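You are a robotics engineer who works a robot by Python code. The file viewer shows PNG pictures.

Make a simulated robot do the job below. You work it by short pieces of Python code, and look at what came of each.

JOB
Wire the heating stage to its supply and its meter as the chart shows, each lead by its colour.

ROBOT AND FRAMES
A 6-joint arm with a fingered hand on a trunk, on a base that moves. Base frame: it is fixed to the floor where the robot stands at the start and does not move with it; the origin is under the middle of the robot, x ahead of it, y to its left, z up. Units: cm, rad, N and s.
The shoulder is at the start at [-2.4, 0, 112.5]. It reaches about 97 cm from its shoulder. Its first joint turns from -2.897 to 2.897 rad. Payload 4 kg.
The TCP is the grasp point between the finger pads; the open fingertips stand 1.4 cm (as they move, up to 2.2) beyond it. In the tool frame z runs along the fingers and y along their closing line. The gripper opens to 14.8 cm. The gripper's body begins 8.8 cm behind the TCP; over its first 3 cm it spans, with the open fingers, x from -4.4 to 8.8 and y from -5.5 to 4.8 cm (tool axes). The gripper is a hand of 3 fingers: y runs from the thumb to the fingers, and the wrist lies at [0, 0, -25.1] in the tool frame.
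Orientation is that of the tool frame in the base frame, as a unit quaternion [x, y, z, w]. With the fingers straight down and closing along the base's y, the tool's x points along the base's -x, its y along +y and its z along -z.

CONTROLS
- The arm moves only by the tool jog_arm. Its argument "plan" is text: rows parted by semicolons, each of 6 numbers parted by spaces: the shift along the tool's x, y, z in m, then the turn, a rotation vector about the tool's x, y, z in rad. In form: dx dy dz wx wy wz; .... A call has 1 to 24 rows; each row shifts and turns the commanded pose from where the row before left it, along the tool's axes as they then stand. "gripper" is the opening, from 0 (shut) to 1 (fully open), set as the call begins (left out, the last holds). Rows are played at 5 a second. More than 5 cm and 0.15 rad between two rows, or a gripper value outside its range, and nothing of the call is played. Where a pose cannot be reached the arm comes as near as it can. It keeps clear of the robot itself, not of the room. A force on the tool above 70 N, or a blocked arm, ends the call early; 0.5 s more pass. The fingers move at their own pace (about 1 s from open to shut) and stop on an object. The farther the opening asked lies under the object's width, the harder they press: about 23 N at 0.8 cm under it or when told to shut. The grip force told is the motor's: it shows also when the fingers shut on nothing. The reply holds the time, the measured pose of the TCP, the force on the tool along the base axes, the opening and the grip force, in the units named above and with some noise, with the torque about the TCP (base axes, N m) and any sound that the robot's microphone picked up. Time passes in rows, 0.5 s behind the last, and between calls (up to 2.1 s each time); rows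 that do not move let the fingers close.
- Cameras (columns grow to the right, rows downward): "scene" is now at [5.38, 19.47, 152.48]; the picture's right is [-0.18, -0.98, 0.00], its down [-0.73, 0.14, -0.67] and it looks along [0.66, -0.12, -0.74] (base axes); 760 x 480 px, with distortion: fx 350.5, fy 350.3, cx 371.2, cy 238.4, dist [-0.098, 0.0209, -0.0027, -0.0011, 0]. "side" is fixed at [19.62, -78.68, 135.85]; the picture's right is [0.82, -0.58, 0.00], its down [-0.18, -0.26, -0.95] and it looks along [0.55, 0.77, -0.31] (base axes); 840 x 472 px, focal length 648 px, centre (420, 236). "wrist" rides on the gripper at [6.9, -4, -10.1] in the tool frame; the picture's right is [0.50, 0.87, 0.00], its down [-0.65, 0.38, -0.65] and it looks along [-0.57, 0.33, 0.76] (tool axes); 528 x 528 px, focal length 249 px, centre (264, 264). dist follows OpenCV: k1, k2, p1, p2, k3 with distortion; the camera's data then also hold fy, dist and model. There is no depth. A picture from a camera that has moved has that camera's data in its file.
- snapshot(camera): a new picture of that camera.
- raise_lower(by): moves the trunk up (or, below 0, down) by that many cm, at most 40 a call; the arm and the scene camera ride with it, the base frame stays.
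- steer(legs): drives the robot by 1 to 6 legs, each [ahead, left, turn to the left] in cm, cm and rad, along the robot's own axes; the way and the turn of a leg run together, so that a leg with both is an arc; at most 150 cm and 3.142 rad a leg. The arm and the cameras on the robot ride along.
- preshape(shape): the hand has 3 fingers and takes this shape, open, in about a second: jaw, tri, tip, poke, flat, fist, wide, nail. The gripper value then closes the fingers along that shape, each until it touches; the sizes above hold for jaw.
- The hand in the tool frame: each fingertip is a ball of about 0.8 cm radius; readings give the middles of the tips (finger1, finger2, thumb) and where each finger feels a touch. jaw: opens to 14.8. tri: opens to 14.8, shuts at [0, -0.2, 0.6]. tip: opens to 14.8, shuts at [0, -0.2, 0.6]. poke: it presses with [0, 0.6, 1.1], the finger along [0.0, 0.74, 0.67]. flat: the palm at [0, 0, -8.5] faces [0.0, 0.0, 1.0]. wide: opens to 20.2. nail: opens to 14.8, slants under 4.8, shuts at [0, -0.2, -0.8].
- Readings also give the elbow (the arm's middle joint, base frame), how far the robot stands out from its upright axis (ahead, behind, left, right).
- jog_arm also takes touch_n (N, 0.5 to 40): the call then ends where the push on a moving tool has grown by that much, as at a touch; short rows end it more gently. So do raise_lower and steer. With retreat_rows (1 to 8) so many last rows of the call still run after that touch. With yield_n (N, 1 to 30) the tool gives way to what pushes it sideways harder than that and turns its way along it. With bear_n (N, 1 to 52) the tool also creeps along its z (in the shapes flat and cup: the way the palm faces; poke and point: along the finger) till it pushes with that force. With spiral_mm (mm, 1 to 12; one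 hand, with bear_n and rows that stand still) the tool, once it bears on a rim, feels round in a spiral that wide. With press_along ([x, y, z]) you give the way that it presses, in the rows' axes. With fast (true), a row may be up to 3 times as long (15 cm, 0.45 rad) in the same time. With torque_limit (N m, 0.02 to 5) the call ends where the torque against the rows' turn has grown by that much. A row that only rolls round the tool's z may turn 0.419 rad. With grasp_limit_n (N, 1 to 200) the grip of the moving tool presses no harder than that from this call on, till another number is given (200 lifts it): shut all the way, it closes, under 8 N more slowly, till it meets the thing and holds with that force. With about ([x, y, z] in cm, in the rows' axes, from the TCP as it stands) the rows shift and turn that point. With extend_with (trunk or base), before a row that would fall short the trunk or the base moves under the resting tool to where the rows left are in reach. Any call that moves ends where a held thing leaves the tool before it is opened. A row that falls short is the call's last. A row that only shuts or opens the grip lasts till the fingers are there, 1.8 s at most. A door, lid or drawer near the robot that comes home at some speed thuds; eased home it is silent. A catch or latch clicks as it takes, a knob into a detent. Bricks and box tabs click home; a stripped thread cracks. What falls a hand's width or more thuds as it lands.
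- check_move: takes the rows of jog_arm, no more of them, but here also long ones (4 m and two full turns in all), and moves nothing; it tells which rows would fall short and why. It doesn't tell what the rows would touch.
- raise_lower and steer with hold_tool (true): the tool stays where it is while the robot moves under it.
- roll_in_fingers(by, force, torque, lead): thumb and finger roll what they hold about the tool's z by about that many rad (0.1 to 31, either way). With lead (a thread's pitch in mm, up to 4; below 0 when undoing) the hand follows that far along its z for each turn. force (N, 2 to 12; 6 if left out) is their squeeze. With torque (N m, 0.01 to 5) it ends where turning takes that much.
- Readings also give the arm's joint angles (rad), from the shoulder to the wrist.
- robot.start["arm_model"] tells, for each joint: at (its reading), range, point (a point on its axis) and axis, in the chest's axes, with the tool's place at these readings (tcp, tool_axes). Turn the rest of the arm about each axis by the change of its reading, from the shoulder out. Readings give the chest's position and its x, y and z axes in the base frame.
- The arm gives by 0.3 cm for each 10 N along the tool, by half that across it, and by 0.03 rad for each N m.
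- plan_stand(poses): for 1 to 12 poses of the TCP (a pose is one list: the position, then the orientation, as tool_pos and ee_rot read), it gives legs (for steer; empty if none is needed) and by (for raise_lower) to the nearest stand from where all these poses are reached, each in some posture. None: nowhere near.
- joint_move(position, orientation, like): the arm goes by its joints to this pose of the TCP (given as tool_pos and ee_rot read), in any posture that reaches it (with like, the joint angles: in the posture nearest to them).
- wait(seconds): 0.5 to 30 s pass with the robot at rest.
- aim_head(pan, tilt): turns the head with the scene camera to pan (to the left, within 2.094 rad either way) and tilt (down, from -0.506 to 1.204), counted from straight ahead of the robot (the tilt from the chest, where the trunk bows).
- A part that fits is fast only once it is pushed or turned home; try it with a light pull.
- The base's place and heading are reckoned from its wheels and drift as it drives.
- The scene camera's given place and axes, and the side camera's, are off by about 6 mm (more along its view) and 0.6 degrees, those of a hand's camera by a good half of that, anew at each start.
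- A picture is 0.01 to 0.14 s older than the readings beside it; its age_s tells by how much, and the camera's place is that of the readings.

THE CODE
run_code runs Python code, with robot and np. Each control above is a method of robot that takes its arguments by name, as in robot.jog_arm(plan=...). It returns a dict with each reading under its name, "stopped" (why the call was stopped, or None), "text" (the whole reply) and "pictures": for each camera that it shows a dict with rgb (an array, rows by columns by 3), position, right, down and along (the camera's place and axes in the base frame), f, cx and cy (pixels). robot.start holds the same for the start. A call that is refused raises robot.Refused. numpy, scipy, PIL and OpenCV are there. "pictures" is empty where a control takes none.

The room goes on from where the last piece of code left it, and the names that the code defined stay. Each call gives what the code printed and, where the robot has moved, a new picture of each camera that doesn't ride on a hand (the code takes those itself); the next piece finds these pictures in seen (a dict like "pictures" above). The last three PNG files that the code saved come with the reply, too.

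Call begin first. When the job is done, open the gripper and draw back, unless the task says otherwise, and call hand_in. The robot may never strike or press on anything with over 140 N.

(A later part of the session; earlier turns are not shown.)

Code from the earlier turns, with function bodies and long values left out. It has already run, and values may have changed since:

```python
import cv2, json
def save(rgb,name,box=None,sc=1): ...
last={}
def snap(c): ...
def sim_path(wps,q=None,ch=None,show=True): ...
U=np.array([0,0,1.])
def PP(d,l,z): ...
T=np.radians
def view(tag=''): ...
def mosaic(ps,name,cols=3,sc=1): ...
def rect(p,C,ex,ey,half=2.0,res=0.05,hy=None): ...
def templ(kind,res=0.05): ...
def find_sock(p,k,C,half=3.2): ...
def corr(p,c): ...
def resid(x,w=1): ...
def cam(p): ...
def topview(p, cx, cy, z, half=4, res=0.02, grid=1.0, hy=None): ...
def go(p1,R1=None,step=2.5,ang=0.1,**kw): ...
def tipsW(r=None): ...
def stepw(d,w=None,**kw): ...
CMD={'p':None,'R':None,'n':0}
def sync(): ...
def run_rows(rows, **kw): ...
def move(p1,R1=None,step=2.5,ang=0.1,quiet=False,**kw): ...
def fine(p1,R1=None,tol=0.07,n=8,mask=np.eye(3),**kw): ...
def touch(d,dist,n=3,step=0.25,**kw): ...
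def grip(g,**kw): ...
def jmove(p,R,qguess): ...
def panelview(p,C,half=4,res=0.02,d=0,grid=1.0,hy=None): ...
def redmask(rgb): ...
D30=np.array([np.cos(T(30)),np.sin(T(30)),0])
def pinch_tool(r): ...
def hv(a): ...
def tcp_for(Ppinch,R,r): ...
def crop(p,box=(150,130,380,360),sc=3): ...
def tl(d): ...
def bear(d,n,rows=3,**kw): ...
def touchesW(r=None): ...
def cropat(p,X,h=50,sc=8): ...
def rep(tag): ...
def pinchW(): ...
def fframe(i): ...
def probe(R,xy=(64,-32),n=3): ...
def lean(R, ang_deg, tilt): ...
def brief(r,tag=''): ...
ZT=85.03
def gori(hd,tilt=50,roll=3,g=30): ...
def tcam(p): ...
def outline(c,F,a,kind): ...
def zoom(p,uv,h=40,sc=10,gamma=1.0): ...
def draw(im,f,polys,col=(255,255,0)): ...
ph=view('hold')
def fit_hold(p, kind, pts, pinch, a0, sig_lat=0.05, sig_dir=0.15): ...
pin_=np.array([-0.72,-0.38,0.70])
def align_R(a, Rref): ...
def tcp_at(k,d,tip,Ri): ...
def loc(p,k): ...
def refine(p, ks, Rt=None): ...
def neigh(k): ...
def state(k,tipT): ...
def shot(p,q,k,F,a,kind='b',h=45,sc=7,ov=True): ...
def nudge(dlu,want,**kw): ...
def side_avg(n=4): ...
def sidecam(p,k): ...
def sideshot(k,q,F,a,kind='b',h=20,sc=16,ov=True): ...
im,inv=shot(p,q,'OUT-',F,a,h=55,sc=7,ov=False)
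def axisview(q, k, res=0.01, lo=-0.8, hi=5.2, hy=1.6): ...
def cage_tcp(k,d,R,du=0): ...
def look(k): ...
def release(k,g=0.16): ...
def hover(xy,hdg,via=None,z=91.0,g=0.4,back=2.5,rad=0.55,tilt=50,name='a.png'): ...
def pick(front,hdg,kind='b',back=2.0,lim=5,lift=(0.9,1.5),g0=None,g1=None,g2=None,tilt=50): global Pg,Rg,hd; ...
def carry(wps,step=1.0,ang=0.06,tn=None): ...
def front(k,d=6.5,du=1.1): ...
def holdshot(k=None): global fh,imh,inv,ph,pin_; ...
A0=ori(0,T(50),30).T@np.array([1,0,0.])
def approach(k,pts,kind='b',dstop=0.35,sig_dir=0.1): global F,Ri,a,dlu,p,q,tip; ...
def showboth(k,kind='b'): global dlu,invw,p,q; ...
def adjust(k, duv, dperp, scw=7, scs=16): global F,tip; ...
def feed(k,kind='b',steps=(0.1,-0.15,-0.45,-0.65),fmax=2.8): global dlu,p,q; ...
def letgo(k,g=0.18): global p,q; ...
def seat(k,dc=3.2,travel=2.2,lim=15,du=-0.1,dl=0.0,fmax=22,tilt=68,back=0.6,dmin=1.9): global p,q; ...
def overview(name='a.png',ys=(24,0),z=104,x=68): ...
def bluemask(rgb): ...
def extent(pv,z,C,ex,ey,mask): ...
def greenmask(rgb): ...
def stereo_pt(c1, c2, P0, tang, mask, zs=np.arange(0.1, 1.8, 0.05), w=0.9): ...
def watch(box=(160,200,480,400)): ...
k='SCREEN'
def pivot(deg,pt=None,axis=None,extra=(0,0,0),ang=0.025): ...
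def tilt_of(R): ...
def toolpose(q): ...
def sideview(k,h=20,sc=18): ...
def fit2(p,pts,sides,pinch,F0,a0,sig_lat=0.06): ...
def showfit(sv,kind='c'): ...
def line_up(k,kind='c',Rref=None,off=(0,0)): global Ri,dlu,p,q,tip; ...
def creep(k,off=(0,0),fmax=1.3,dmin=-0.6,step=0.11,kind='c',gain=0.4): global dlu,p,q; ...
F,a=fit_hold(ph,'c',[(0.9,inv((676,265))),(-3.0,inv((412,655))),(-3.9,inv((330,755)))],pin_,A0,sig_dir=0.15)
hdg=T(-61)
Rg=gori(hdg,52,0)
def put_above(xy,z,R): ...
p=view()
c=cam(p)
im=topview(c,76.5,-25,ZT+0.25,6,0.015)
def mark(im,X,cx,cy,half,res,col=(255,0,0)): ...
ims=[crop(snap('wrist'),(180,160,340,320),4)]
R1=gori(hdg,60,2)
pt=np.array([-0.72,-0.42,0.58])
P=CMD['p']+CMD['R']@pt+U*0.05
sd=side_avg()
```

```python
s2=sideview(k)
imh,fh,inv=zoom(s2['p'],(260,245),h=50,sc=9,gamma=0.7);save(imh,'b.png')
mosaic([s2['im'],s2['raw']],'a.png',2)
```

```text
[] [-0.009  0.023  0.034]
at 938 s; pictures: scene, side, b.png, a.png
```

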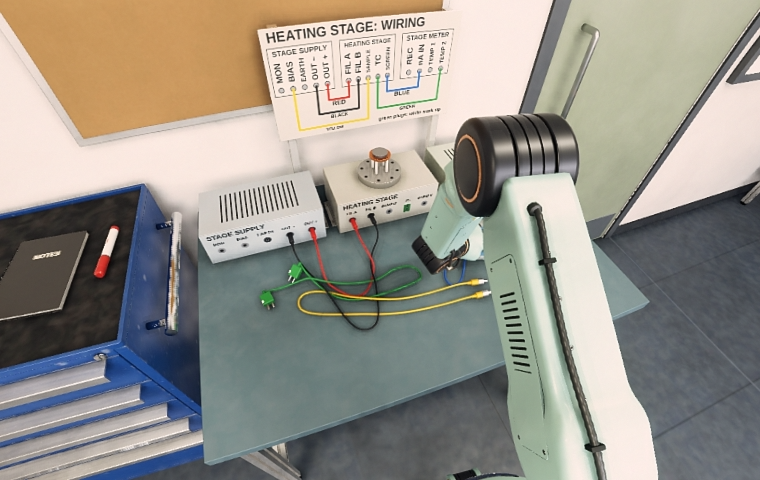

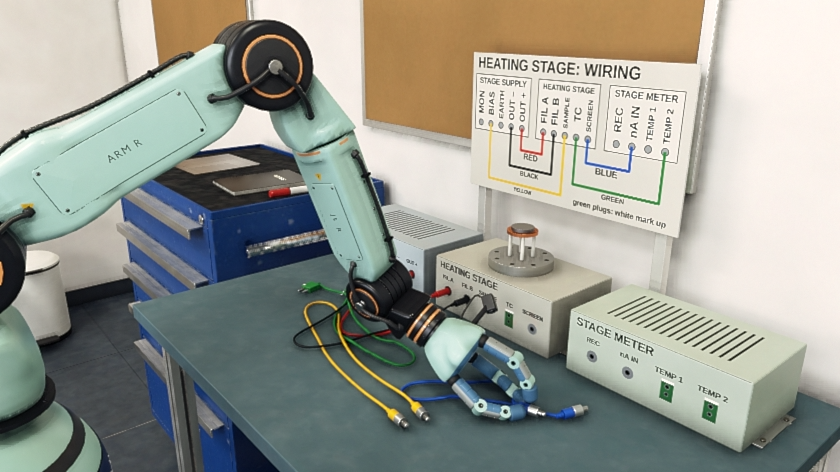

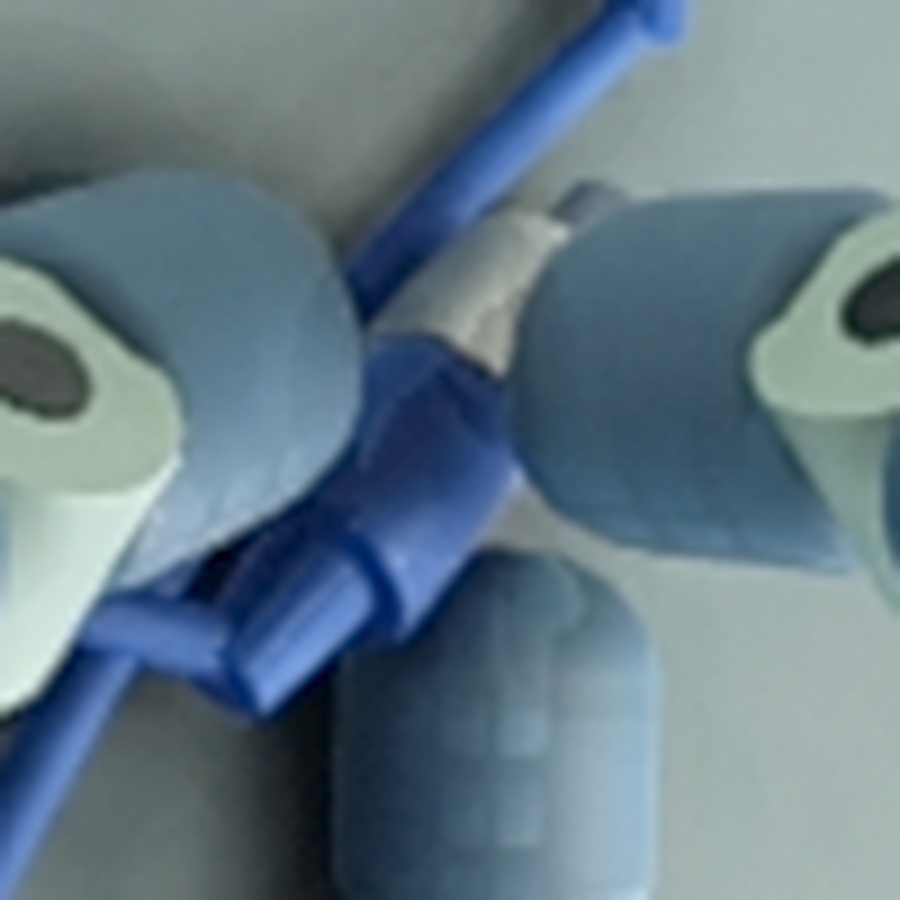

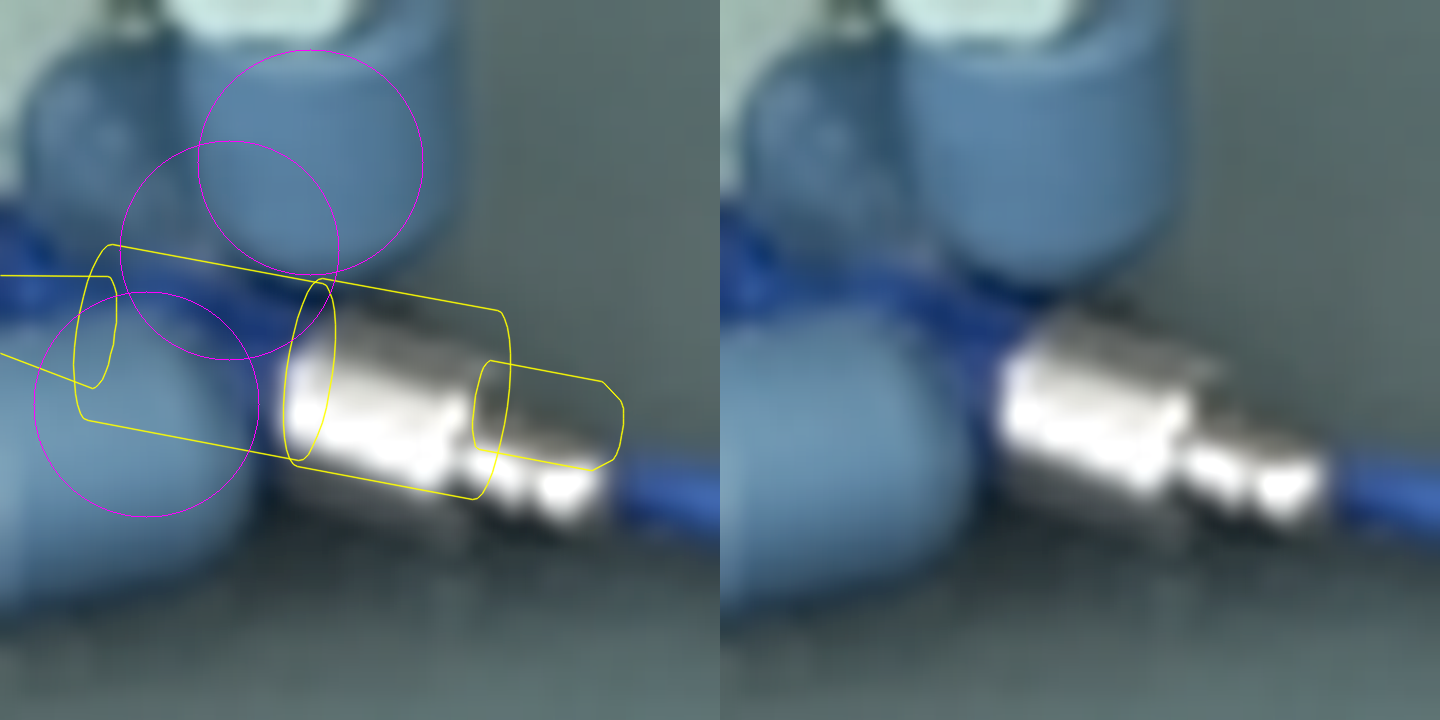

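```python
F,a=fit2(s2['p'],[(0.9,inv((607,222))),(-3.0,inv((325,582))),(-3.9,inv((237,680)))],[(s2,[(0.8,(575,482)),(-0.1,(455,455)),(-1.25,(318,405))])],None,F,a)
showfit(s2)
def relation():
    lat=np.array([-0.5,0.866,0]);lat=lat-a*(lat@a);lat/=np.linalg.norm(lat);up=np.cross(a,lat);up*=np.sign(up@D30)
    for t_ in last['fingertips']:
        d=np.array(t_)-F;print('s %.2f up %.2f lat %.2f'%(d@a,d@up,d@lat))
relation();print('world',s2['tp']+s2['Rt']@F,s2['Rt']@a,(s2['tp']+s2['Rt']@(F-a*2.2))[2]-ZT)
```

```text
fit F [0.184 0.687 2.733] a [0.362 0.346 0.866] dev deg [7.61  4.794] alpha 30.1 res [ 1.1 -0.9 -1.2  0.4 -0.1  1.1  1.1 -2.4  1.3  1.6  1.   1.1  0.4  0.2]
s -1.66 up 1.92 lat -0.18
s -2.29 up 0.33 lat 1.17
s -2.78 up -0.02 lat -1.44
world [ 76.66  -26.623  85.742] [ 0.367 -0.93  -0.017] 0.7500730508616442
at 938 s; pictures: a.png
```

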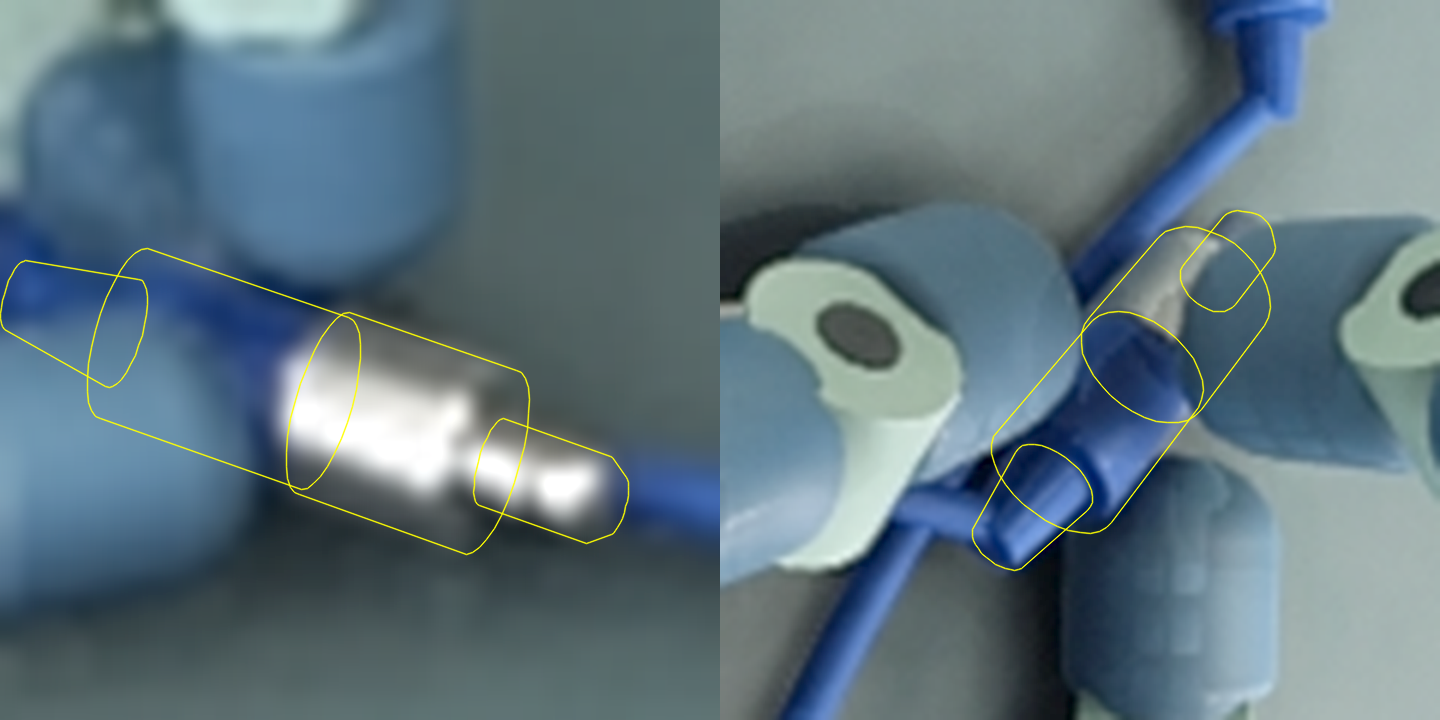

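```python
R1=gori(T(-65),52,1);pt=np.array([-0.72,-0.42,0.58]);P=CMD['p']+CMD['R']@pt+U*0.12+hv(hdg)*0.25
move(P-R1@pt,R1,step=0.1,ang=0.03,quiet=True)
run_rows([[0]*6]*8,bear_n=5,press_along=tl(-U));rep('down')
ims=[crop(snap('wrist'),(180,160,340,320),4)]
run_rows([[0]*6]*8,gripper=0.06,grasp_limit_n=5,bear_n=5,press_along=tl(-U));rep('closed')
ims.append(crop(snap('wrist'),(180,160,340,320),4))
for h in (0.9,1.0):
    move(CMD['p']+U*h,step=0.3,quiet=True);rep('lift');ims.append(crop(snap('wrist'),(180,160,340,320),4))
mosaic(ims,'b.png',2,0.8)
p=view();c=cam(p)
im=topview(c,76.5,-25,ZT+0.25,6,0.015);save(im,'a.png')
```

```text
down z 86.76 op 1.71 ff 0.1 F [-1.15, 1.62, 5.13] 
    tips [[1.13, 0.8, 0.38], [-1.26, 1.05, 0.52], [-0.05, -1.48, 0.49]] 
    touch [None, None, [-0.52, -1.54, 1.38]] 
    W [None, None, [77.15, -24.21, 84.97]] tipz [87.614 85.967 85.863]
closed z 86.70 op 1.32 ff 5.2 F [0.73, 0.55, 4.44] 
    tips [[0.71, 0.39, 0.31], [-1.04, 1.05, 0.46], [0.06, -1.26, 0.55]] 
    touch [[0.44, 0.36, 1.25], [-0.74, 0.35, 0.61], [-0.37, -1.01, 0.92]] 
    W [[76.59, -25.67, 86.38], [75.59, -24.89, 85.95], [76.85, -24.33, 85.5]] tipz [87.15  86.096 85.926]
lift z 87.25 op 1.30 ff 2.6 F [-0.06, -0.22, -0.26] 
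    tips [[0.93, 0.51, 0.37], [-1.1, 0.88, 0.46], [0.06, -1.33, 0.62]] 
    touch [None, [-0.79, 0.31, 0.65], [-0.43, -0.92, 0.62]] 
    W [None, [75.59, -25.06, 86.42], [76.63, -24.35, 86.22]] tipz [87.858 86.543 86.403]
lift z 88.24 op 1.22 ff 2.7 F [0.14, 0.35, -0.44] 
    tips [[0.93, 0.51, 0.37], [-1.1, 0.9, 0.67], [0.06, -1.33, 0.62]] 
    touch [None, [-0.91, 0.29, 0.76], [-0.37, -0.76, 0.6]] 
    W [None, [75.53, -24.98, 87.25], [76.53, -24.33, 87.33]] tipz [88.848 87.412 87.393]
at 948 s; pictures: scene, side, b.png, a.png
```

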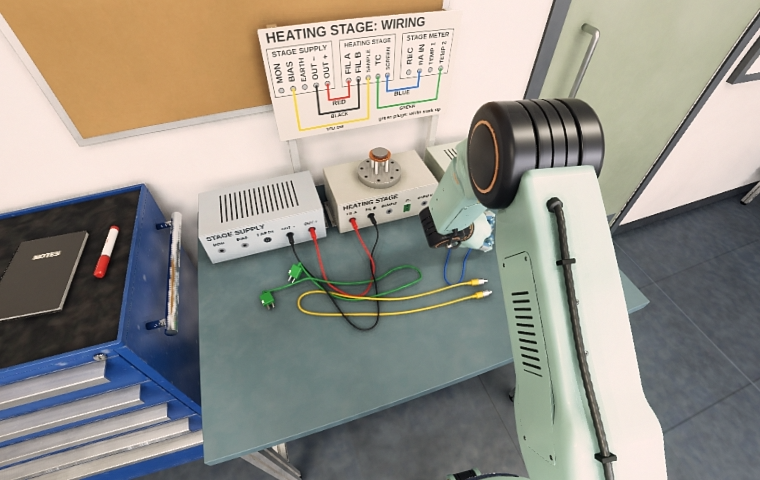

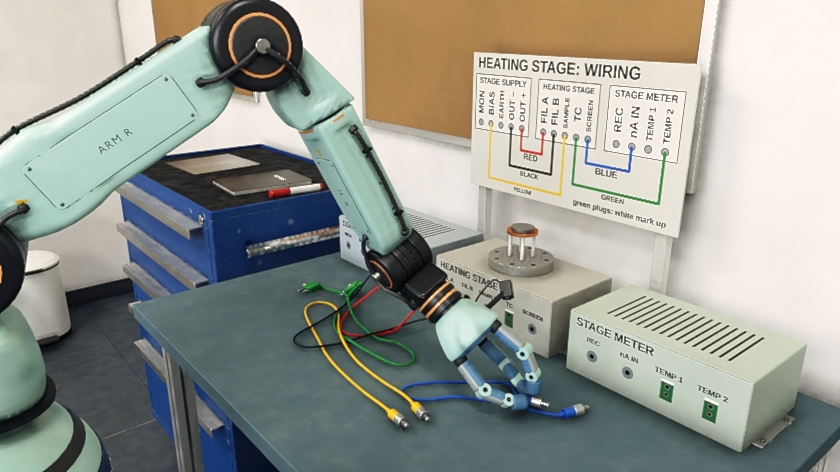

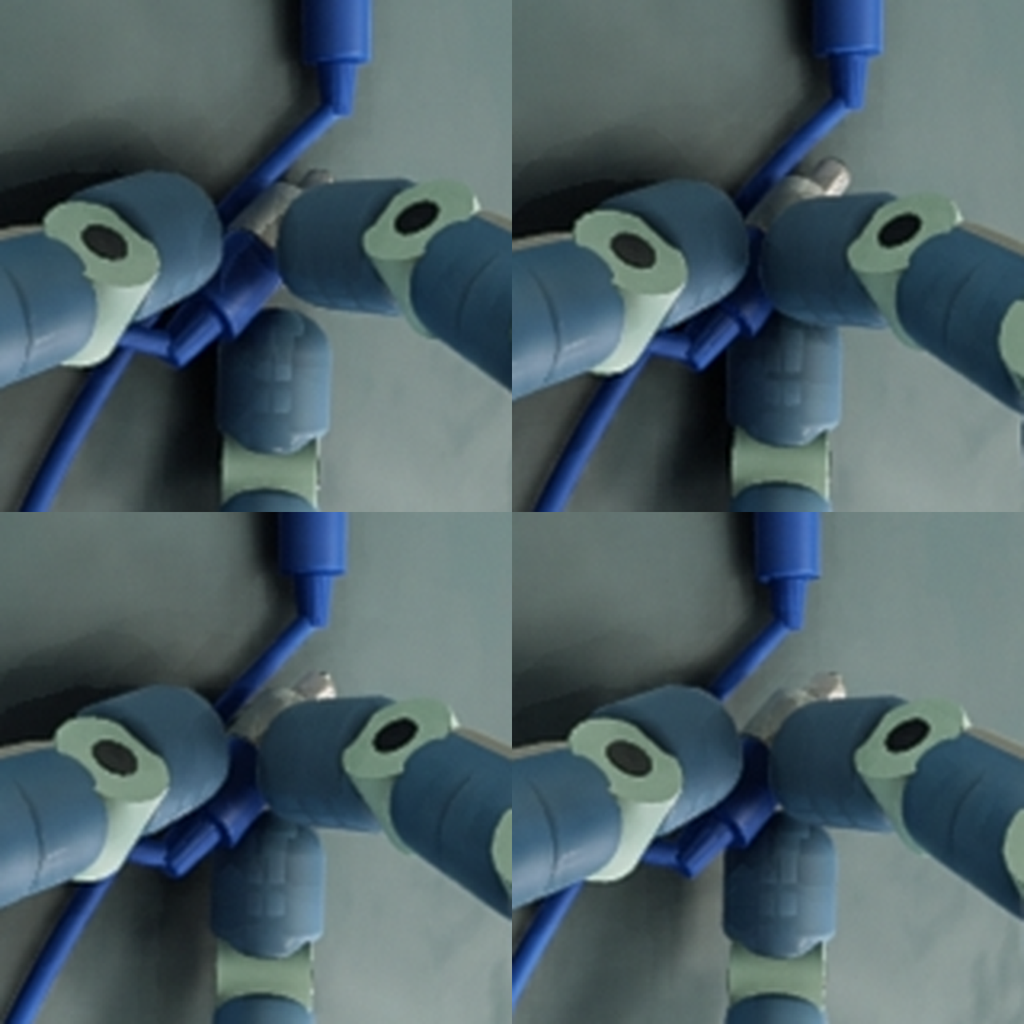

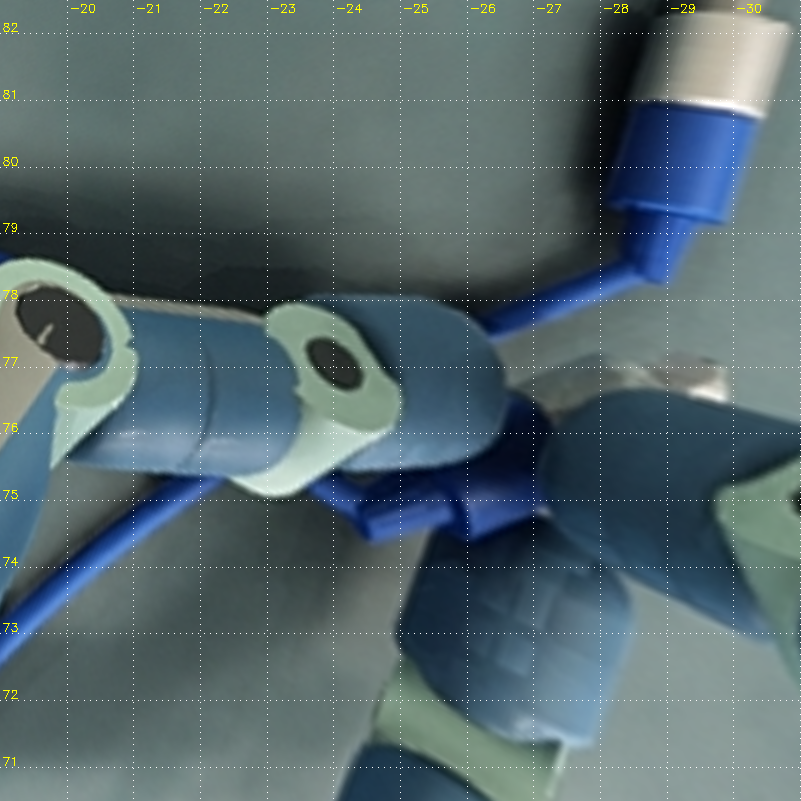

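```python
holdshot()
Rg=gori(T(-84),54,1)
ok,_=sim_path([(put_above((76.6,-24.4),ZT+2.3,Rg),Rg)])
move(put_above((76.6,-24.4),ZT+2.3,Rg),Rg,step=0.3,ang=0.04)
s2=sideview(k);c=cam(s2['p'])
im=topview(c,76.5,-25,ZT+0.25,6,0.015)
mark(im,CMD['p']+CMD['R']@pin_,76.5,-25,6,0.015);save(im,'c.png')
imh,fh,inv=zoom(s2['p'],(260,245),h=50,sc=9,gamma=0.7);save(imh,'b.png')
mosaic([s2['im'],s2['raw']],'a.png',2)
```

```text
pinch [-0.61  -0.253  0.688] ff 2.8 [None, [-0.84, 0.27, 0.69], [-0.41, -0.79, 0.62]]
  -> [ 76.651 -24.222  88.266] q [ 0.073  0.881  1.516  1.839 -0.958  0.311] min|j6| 0.76 margin 0.82 jump 0.09 e 0.0000
err 0.08/0.006 p [76.58, -24.19, 88.3] F [-0.6, -1.8, -0.4] op 1.23 ff 3.0  {'touch': [None, [-0.72, 0.32, 0.74], [-0.41, -0.81, 0.61]]}
[] [ 0.011  0.143 -0.069]
at 952 s; pictures: scene, side, c.png, b.png, a.png
```

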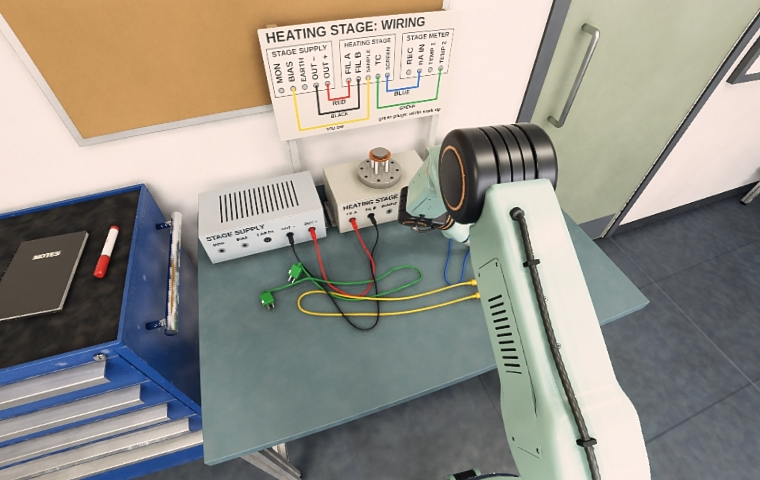

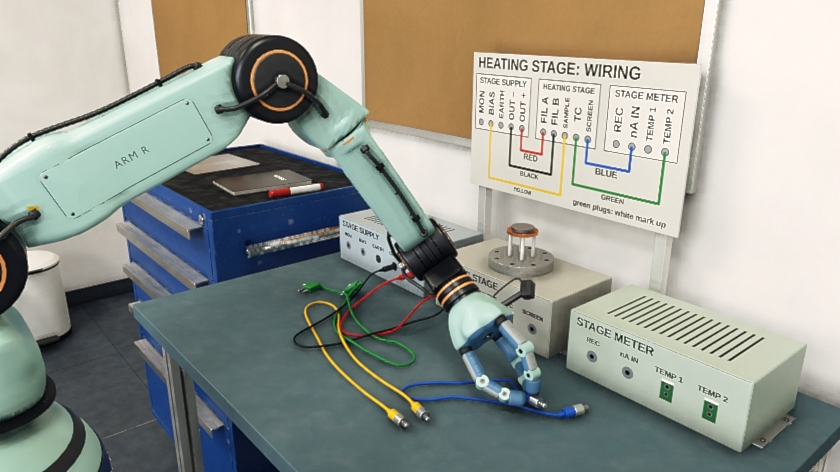

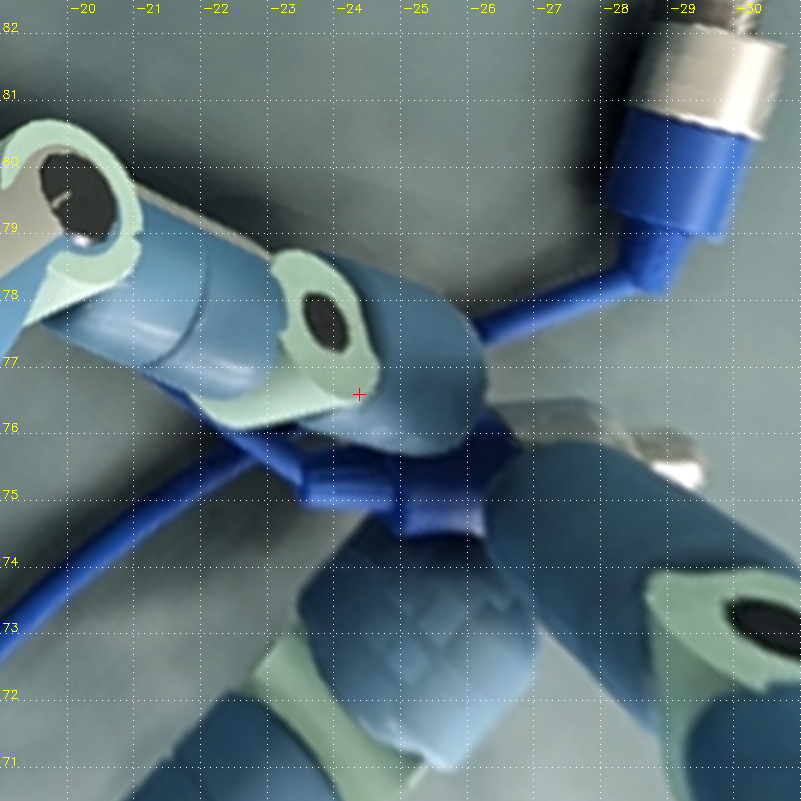

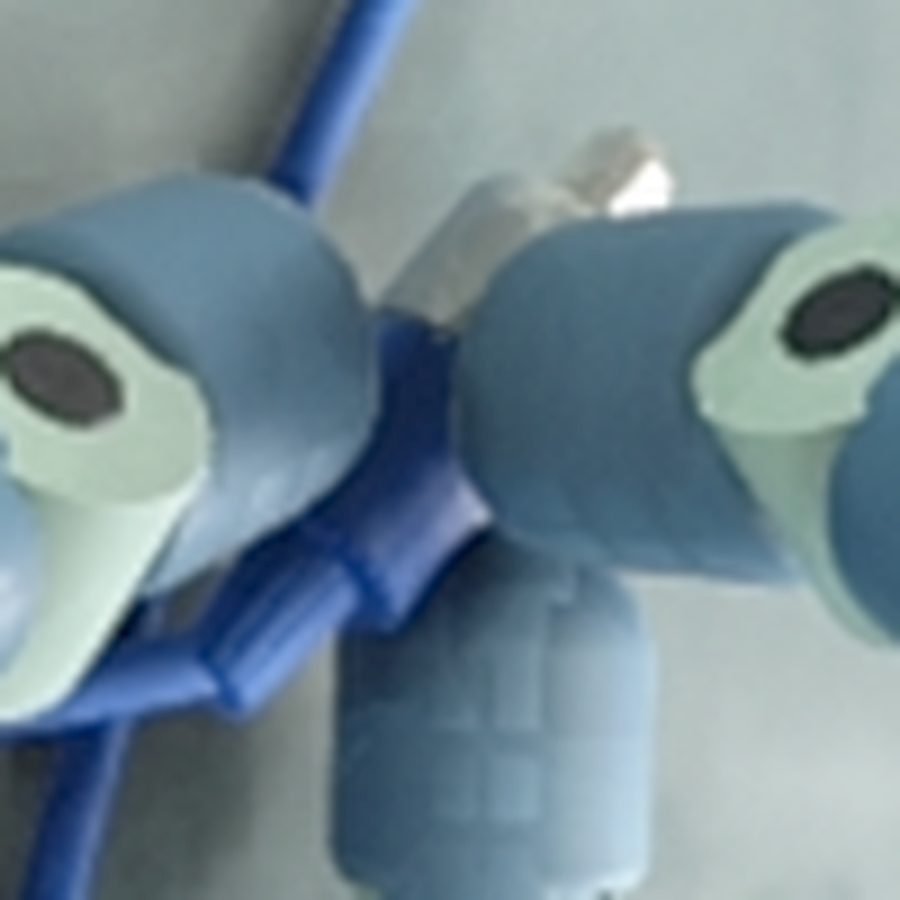

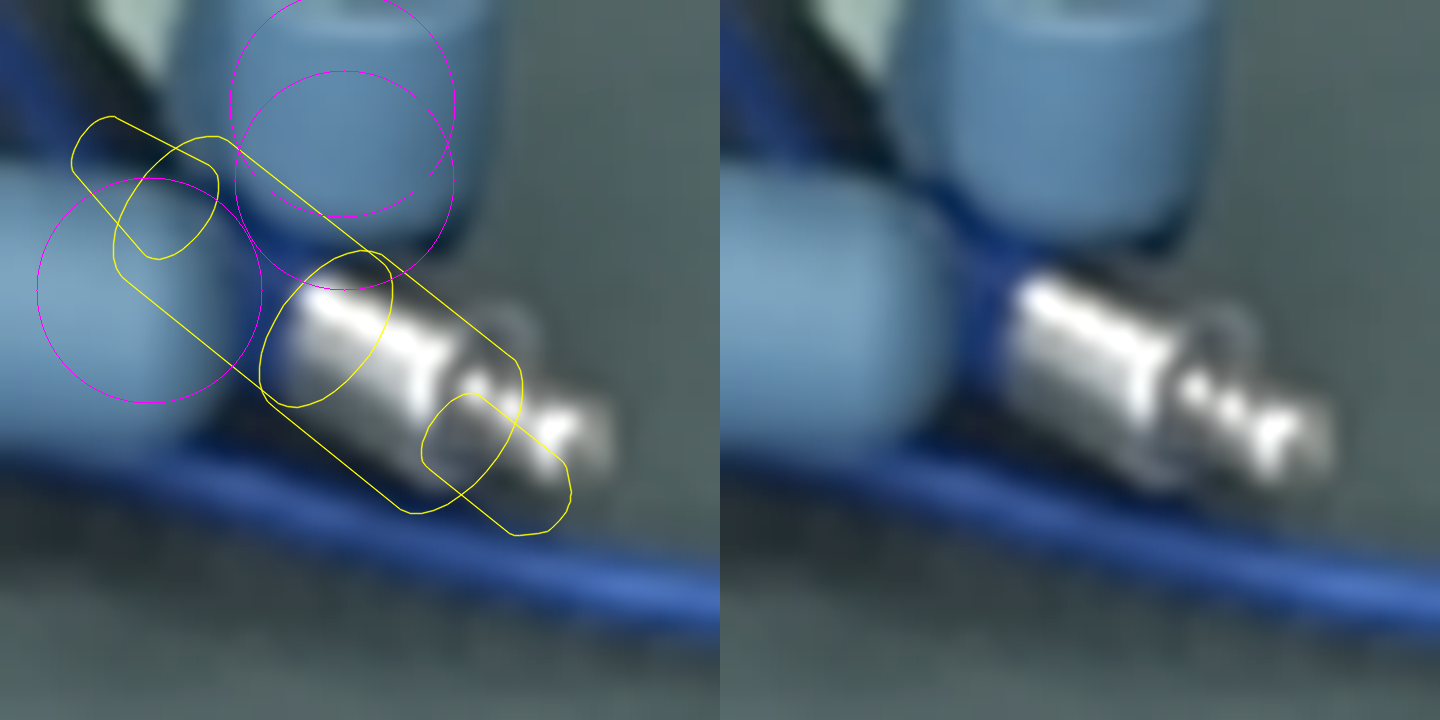

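```python
move(CMD['p']+np.array([0,0,-0.9]),step=0.3,quiet=True)
run_rows([[0]*6]*8,bear_n=2.0,press_along=tl(-U));rep('on cord')
ims=[crop(snap('wrist'),(180,160,340,320),4)]
run_rows([[0]*6]*8,bear_n=4,press_along=tl(-U),grasp_limit_n=1);rep('limit 1')
ims.append(crop(snap('wrist'),(180,160,340,320),4))
run_rows([[0]*6]*8,bear_n=7,press_along=tl(-U));rep('down')
ims.append(crop(snap('wrist'),(180,160,340,320),4))
sd=side_avg();ims.append(cv2.resize(crop(sd,(490,370,570,450),8),(640,640)))
mosaic(ims,'a.png',2)
```

```text
on cord z 86.95 op 1.27 ff 2.9 F [0.27, -0.24, 0.21] 
    tips [[0.93, 0.51, 0.37], [-0.97, 1.0, 0.44], [0.02, -1.32, 0.45]] 
    touch [None, [-0.8, 0.34, 0.67], [-0.26, -0.81, 0.62]] 
    W [None, [75.91, -24.41, 86.12], [77.16, -24.18, 86.08]] tipz [87.589 86.398 86.181]
limit 1 z 86.84 op 1.25 ff 1.3 F [-0.62, -0.56, 2.83] 
    tips [[0.98, 0.63, 0.44], [-1.13, 0.98, 0.66], [0.01, -1.3, 0.44]] 
    touch [None, [-0.89, 0.38, 0.7], [-0.43, -0.91, 0.91]] 
    W [None, [75.92, -24.47, 85.95], [77.27, -24.35, 85.65]] tipz [87.524 86.035 86.08 ]
down z 86.64 op 1.25 ff 0.7 F [-0.18, -0.79, 7.06] 
    tips [[0.98, 0.63, 0.44], [-1.08, 1.13, 0.53], [0.01, -1.3, 0.44]] 
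    touch [None, [-0.93, 0.55, 0.74], [-0.5, -1.0, 1.11]] 
    W [None, [75.76, -24.57, 85.76], [77.32, -24.46, 85.24]] tipz [87.326 86.005 85.881]
at 961 s; pictures: scene, side, a.png
```

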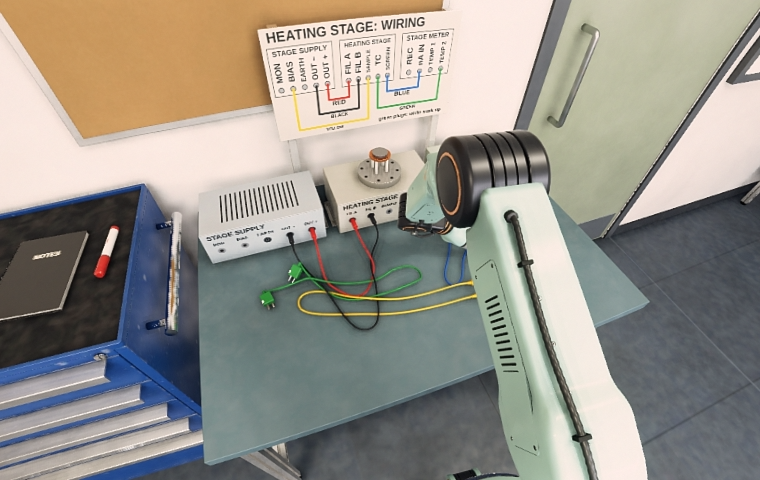

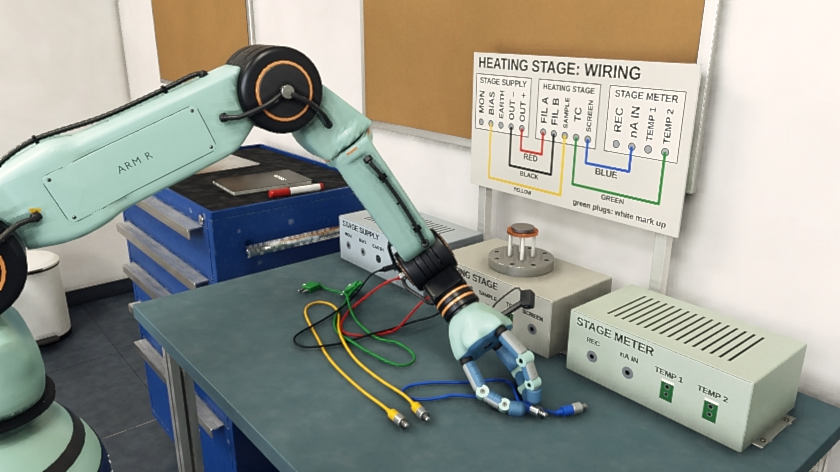

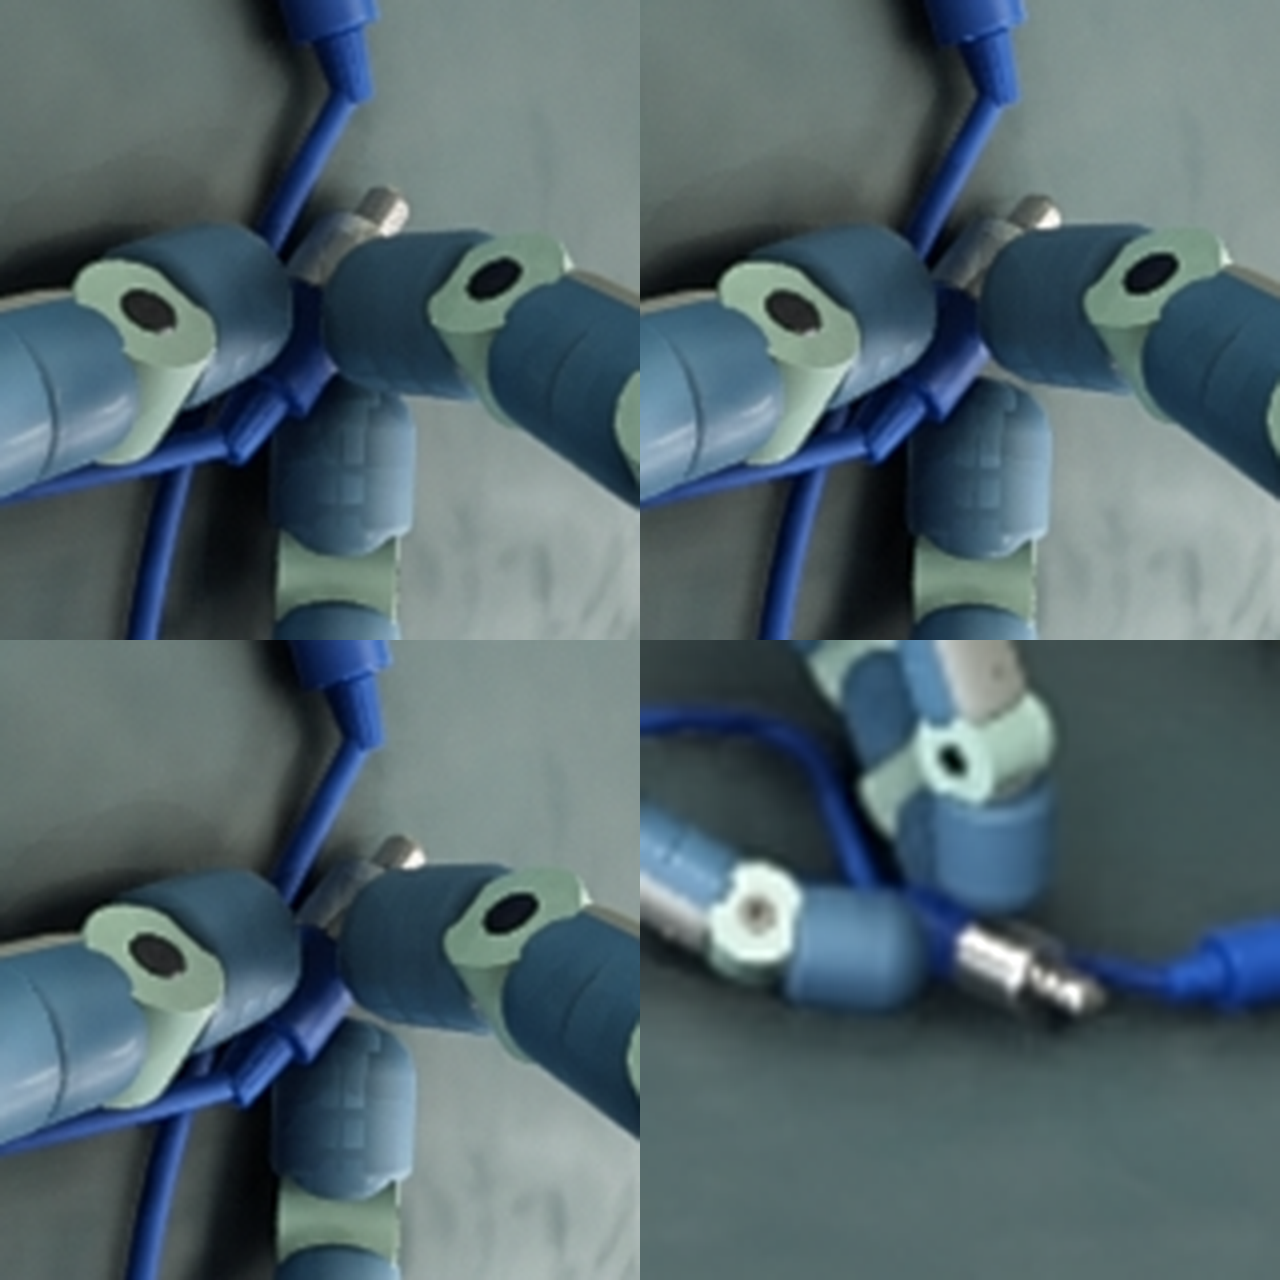

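```python
run_rows([[0]*6]*6,grasp_limit_n=5,bear_n=4,press_along=tl(-U));rep('regrip')
for h in (0.9,1.5):
    move(CMD['p']+U*h,step=0.3,quiet=True)
rep('lift')
if last.get('touch'):
    carry([(np.array([73,-17,90.0]),gori(T(-50),52,2)),(np.array([69,-9,90.5]),gori(T(-40),52,2))],step=0.6,ang=0.05)
    holdshot()
    save(topview(cam(ph),69,-5,ZT+0.2,10,0.022),'a.png')
```

```text
regrip z 86.69 op 1.10 ff 4.6 F [-0.24, -0.65, 3.2] 
    tips [[0.74, 0.34, 0.45], [-1.06, 1.03, 0.63], [0.01, -1.3, 0.44]] 
    touch [[0.43, 0.42, 1.17], [-0.81, 0.41, 0.69], [-0.34, -0.71, 0.63]] 
    W [[76.62, -25.48, 86.48], [75.92, -24.53, 85.87], [77.1, -24.26, 85.8]] tipz [87.085 85.974 85.929]
lift z 88.99 op 1.00 ff 3.1 F [-0.21, -0.27, -0.04] 
    tips [[0.74, 0.34, 0.45], [-1.01, 0.86, 0.53], [-0.03, -1.32, 0.62]] 
    touch [None, [-0.87, 0.33, 0.71], [-0.42, -0.82, 0.53]] 
    W [None, [75.9, -24.4, 88.09], [77.09, -24.02, 88.06]] tipz [89.383 88.302 88.086]
  -> [ 73. -17.  90.] q [ 0.053  0.62   2.087  1.017 -0.714  0.77 ] min|j6| 0.71 margin 0.48 jump 0.10 e 0.0000
  -> [69.  -9.  90.5] q [-0.088  0.545  2.296  0.872 -0.8    0.918] min|j6| 0.73 margin 0.27 jump 0.04 e 0.0000
err 0.09/0.006 p [72.94, -16.98, 89.93] F [0.3, -0.5, 1.1] op 1.0 ff 3.2  {'touch': [None, [-0.89, 0.27, 0.75], [-0.4, -0.71, 0.6]]}
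err 0.25/0.004 p [68.83, -9.01, 90.32] F [-1.0, 0.3, -0.9] op 1.0 ff 2.8  {'touch': [None, [-0.92, 0.23, 0.7], [-0.44, -0.77, 0.66]]}
pinch [-0.652 -0.245  0.643] ff 3.5 [None, [-0.84, 0.24, 0.71], [-0.42, -0.86, 0.57]]
at 974 s; pictures: scene, side, b.png, a.png
```

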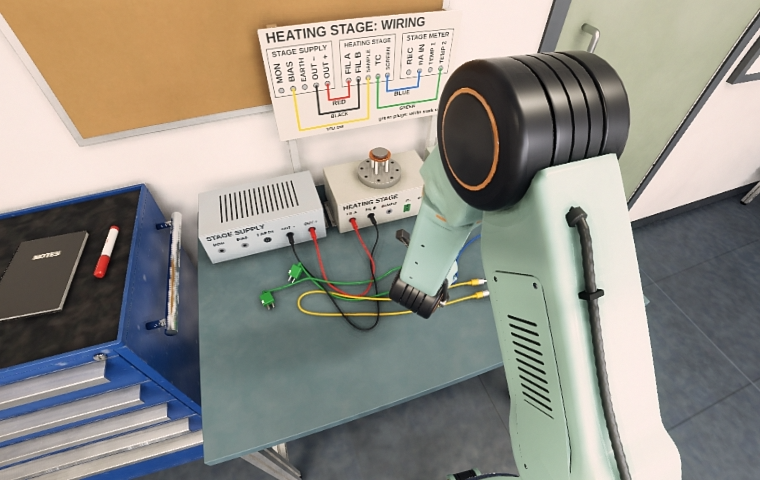

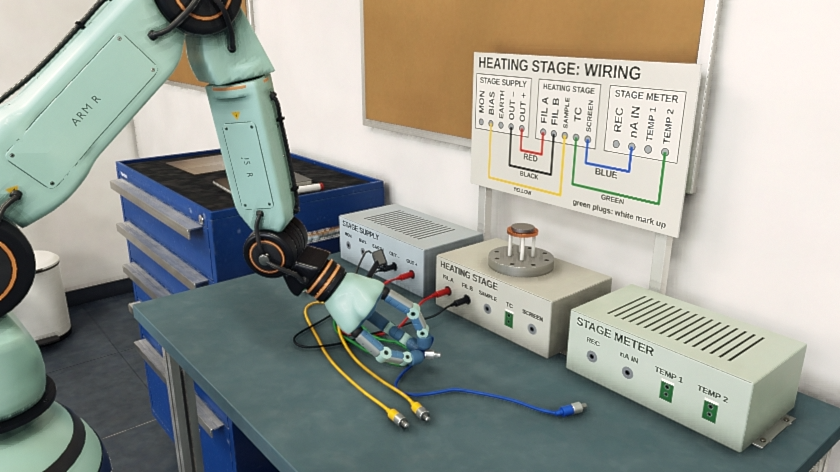

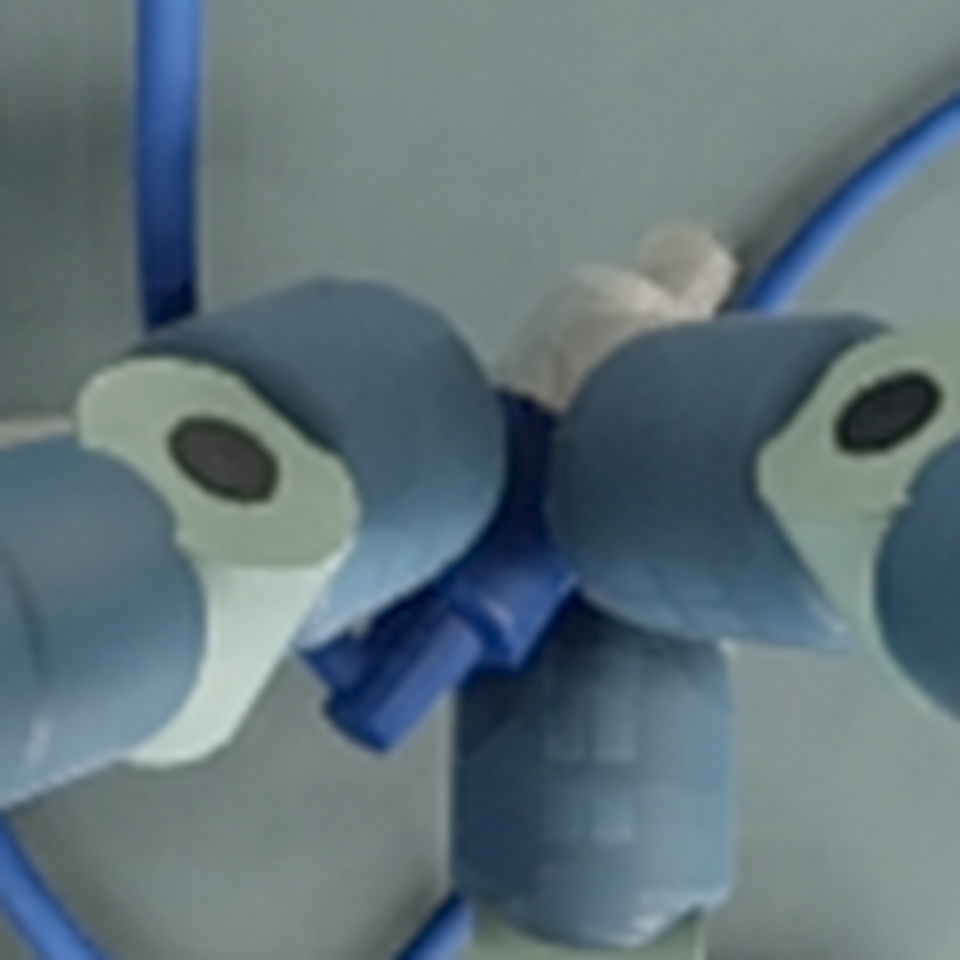

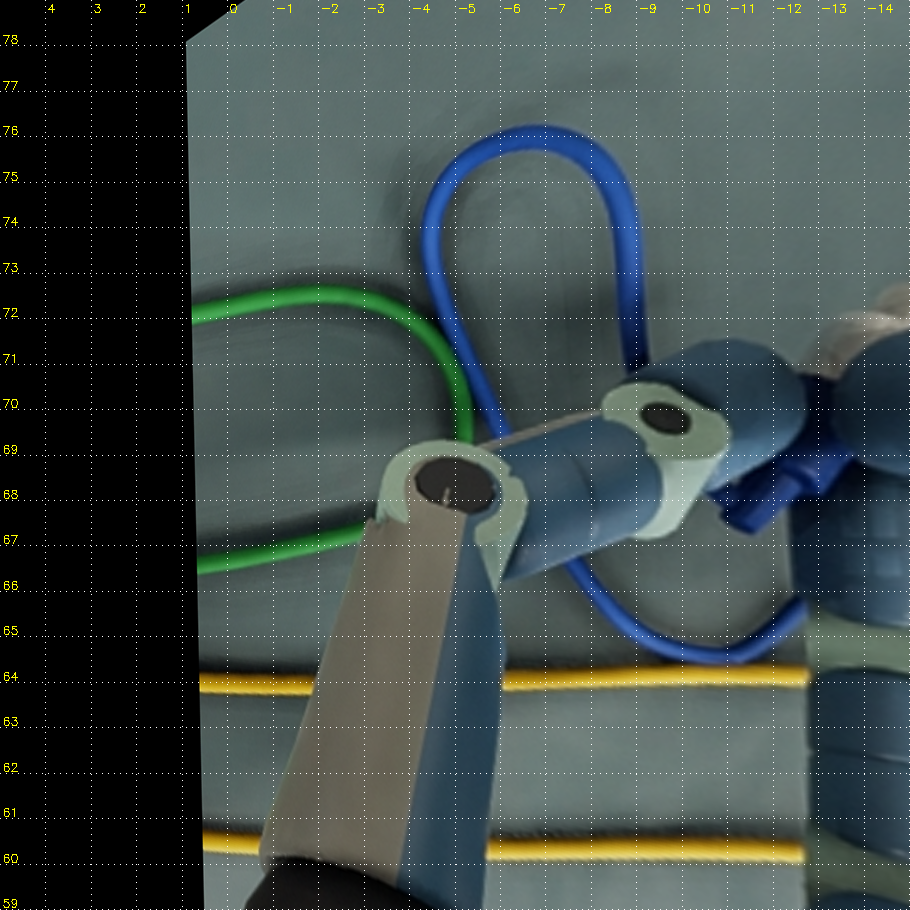

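```python
Rg=gori(T(-62),52,1)
carry([(put_above((58,-2),ZT+4.5,Rg),Rg),(put_above((58.5,-2),ZT+3.0,Rg),Rg)],step=0.6,ang=0.05)
p=view();c=cam(p)
im=topview(c,61,-2,ZT+0.22,7,0.016);mark(im,CMD['p']+CMD['R']@pin_,61,-2,7,0.016);save(im,'a.png')
sd=side_avg();save(sd['rgb'],'b.png',(290,290,470,420),6)
print(last.get('touch'),last['finger_force'])
```

```text
-> [58.046 -1.88  90.469] q [-0.454  0.547  2.343  1.613 -0.965  0.905] min|j6| 0.83 margin 0.22 jump 0.09 e 0.0000
  -> [58.546 -1.88  88.969] q [-0.445  0.595  2.319  1.588 -0.963  0.934] min|j6| 0.96 margin 0.23 jump 0.02 e 0.0000
err 0.28/0.006 p [58.0, -2.07, 90.27] F [1.0, 0.7, 0.4] op 1.0 ff 2.6  {'touch': [None, [-0.87, 0.27, 0.75], [-0.48, -0.8, 0.63]]}
err 0.24/0.007 p [58.68, -2.08, 88.96] F [-0.8, 0.4, -0.8] op 1.0 ff 2.9  {'touch': [None, [-0.93, 0.34, 0.67], [-0.35, -0.8, 0.6]]}
[None, [-0.84, 0.26, 0.69], [-0.39, -0.82, 0.6]] 3.1
at 981 s; pictures: scene, side, a.png, b.png
```

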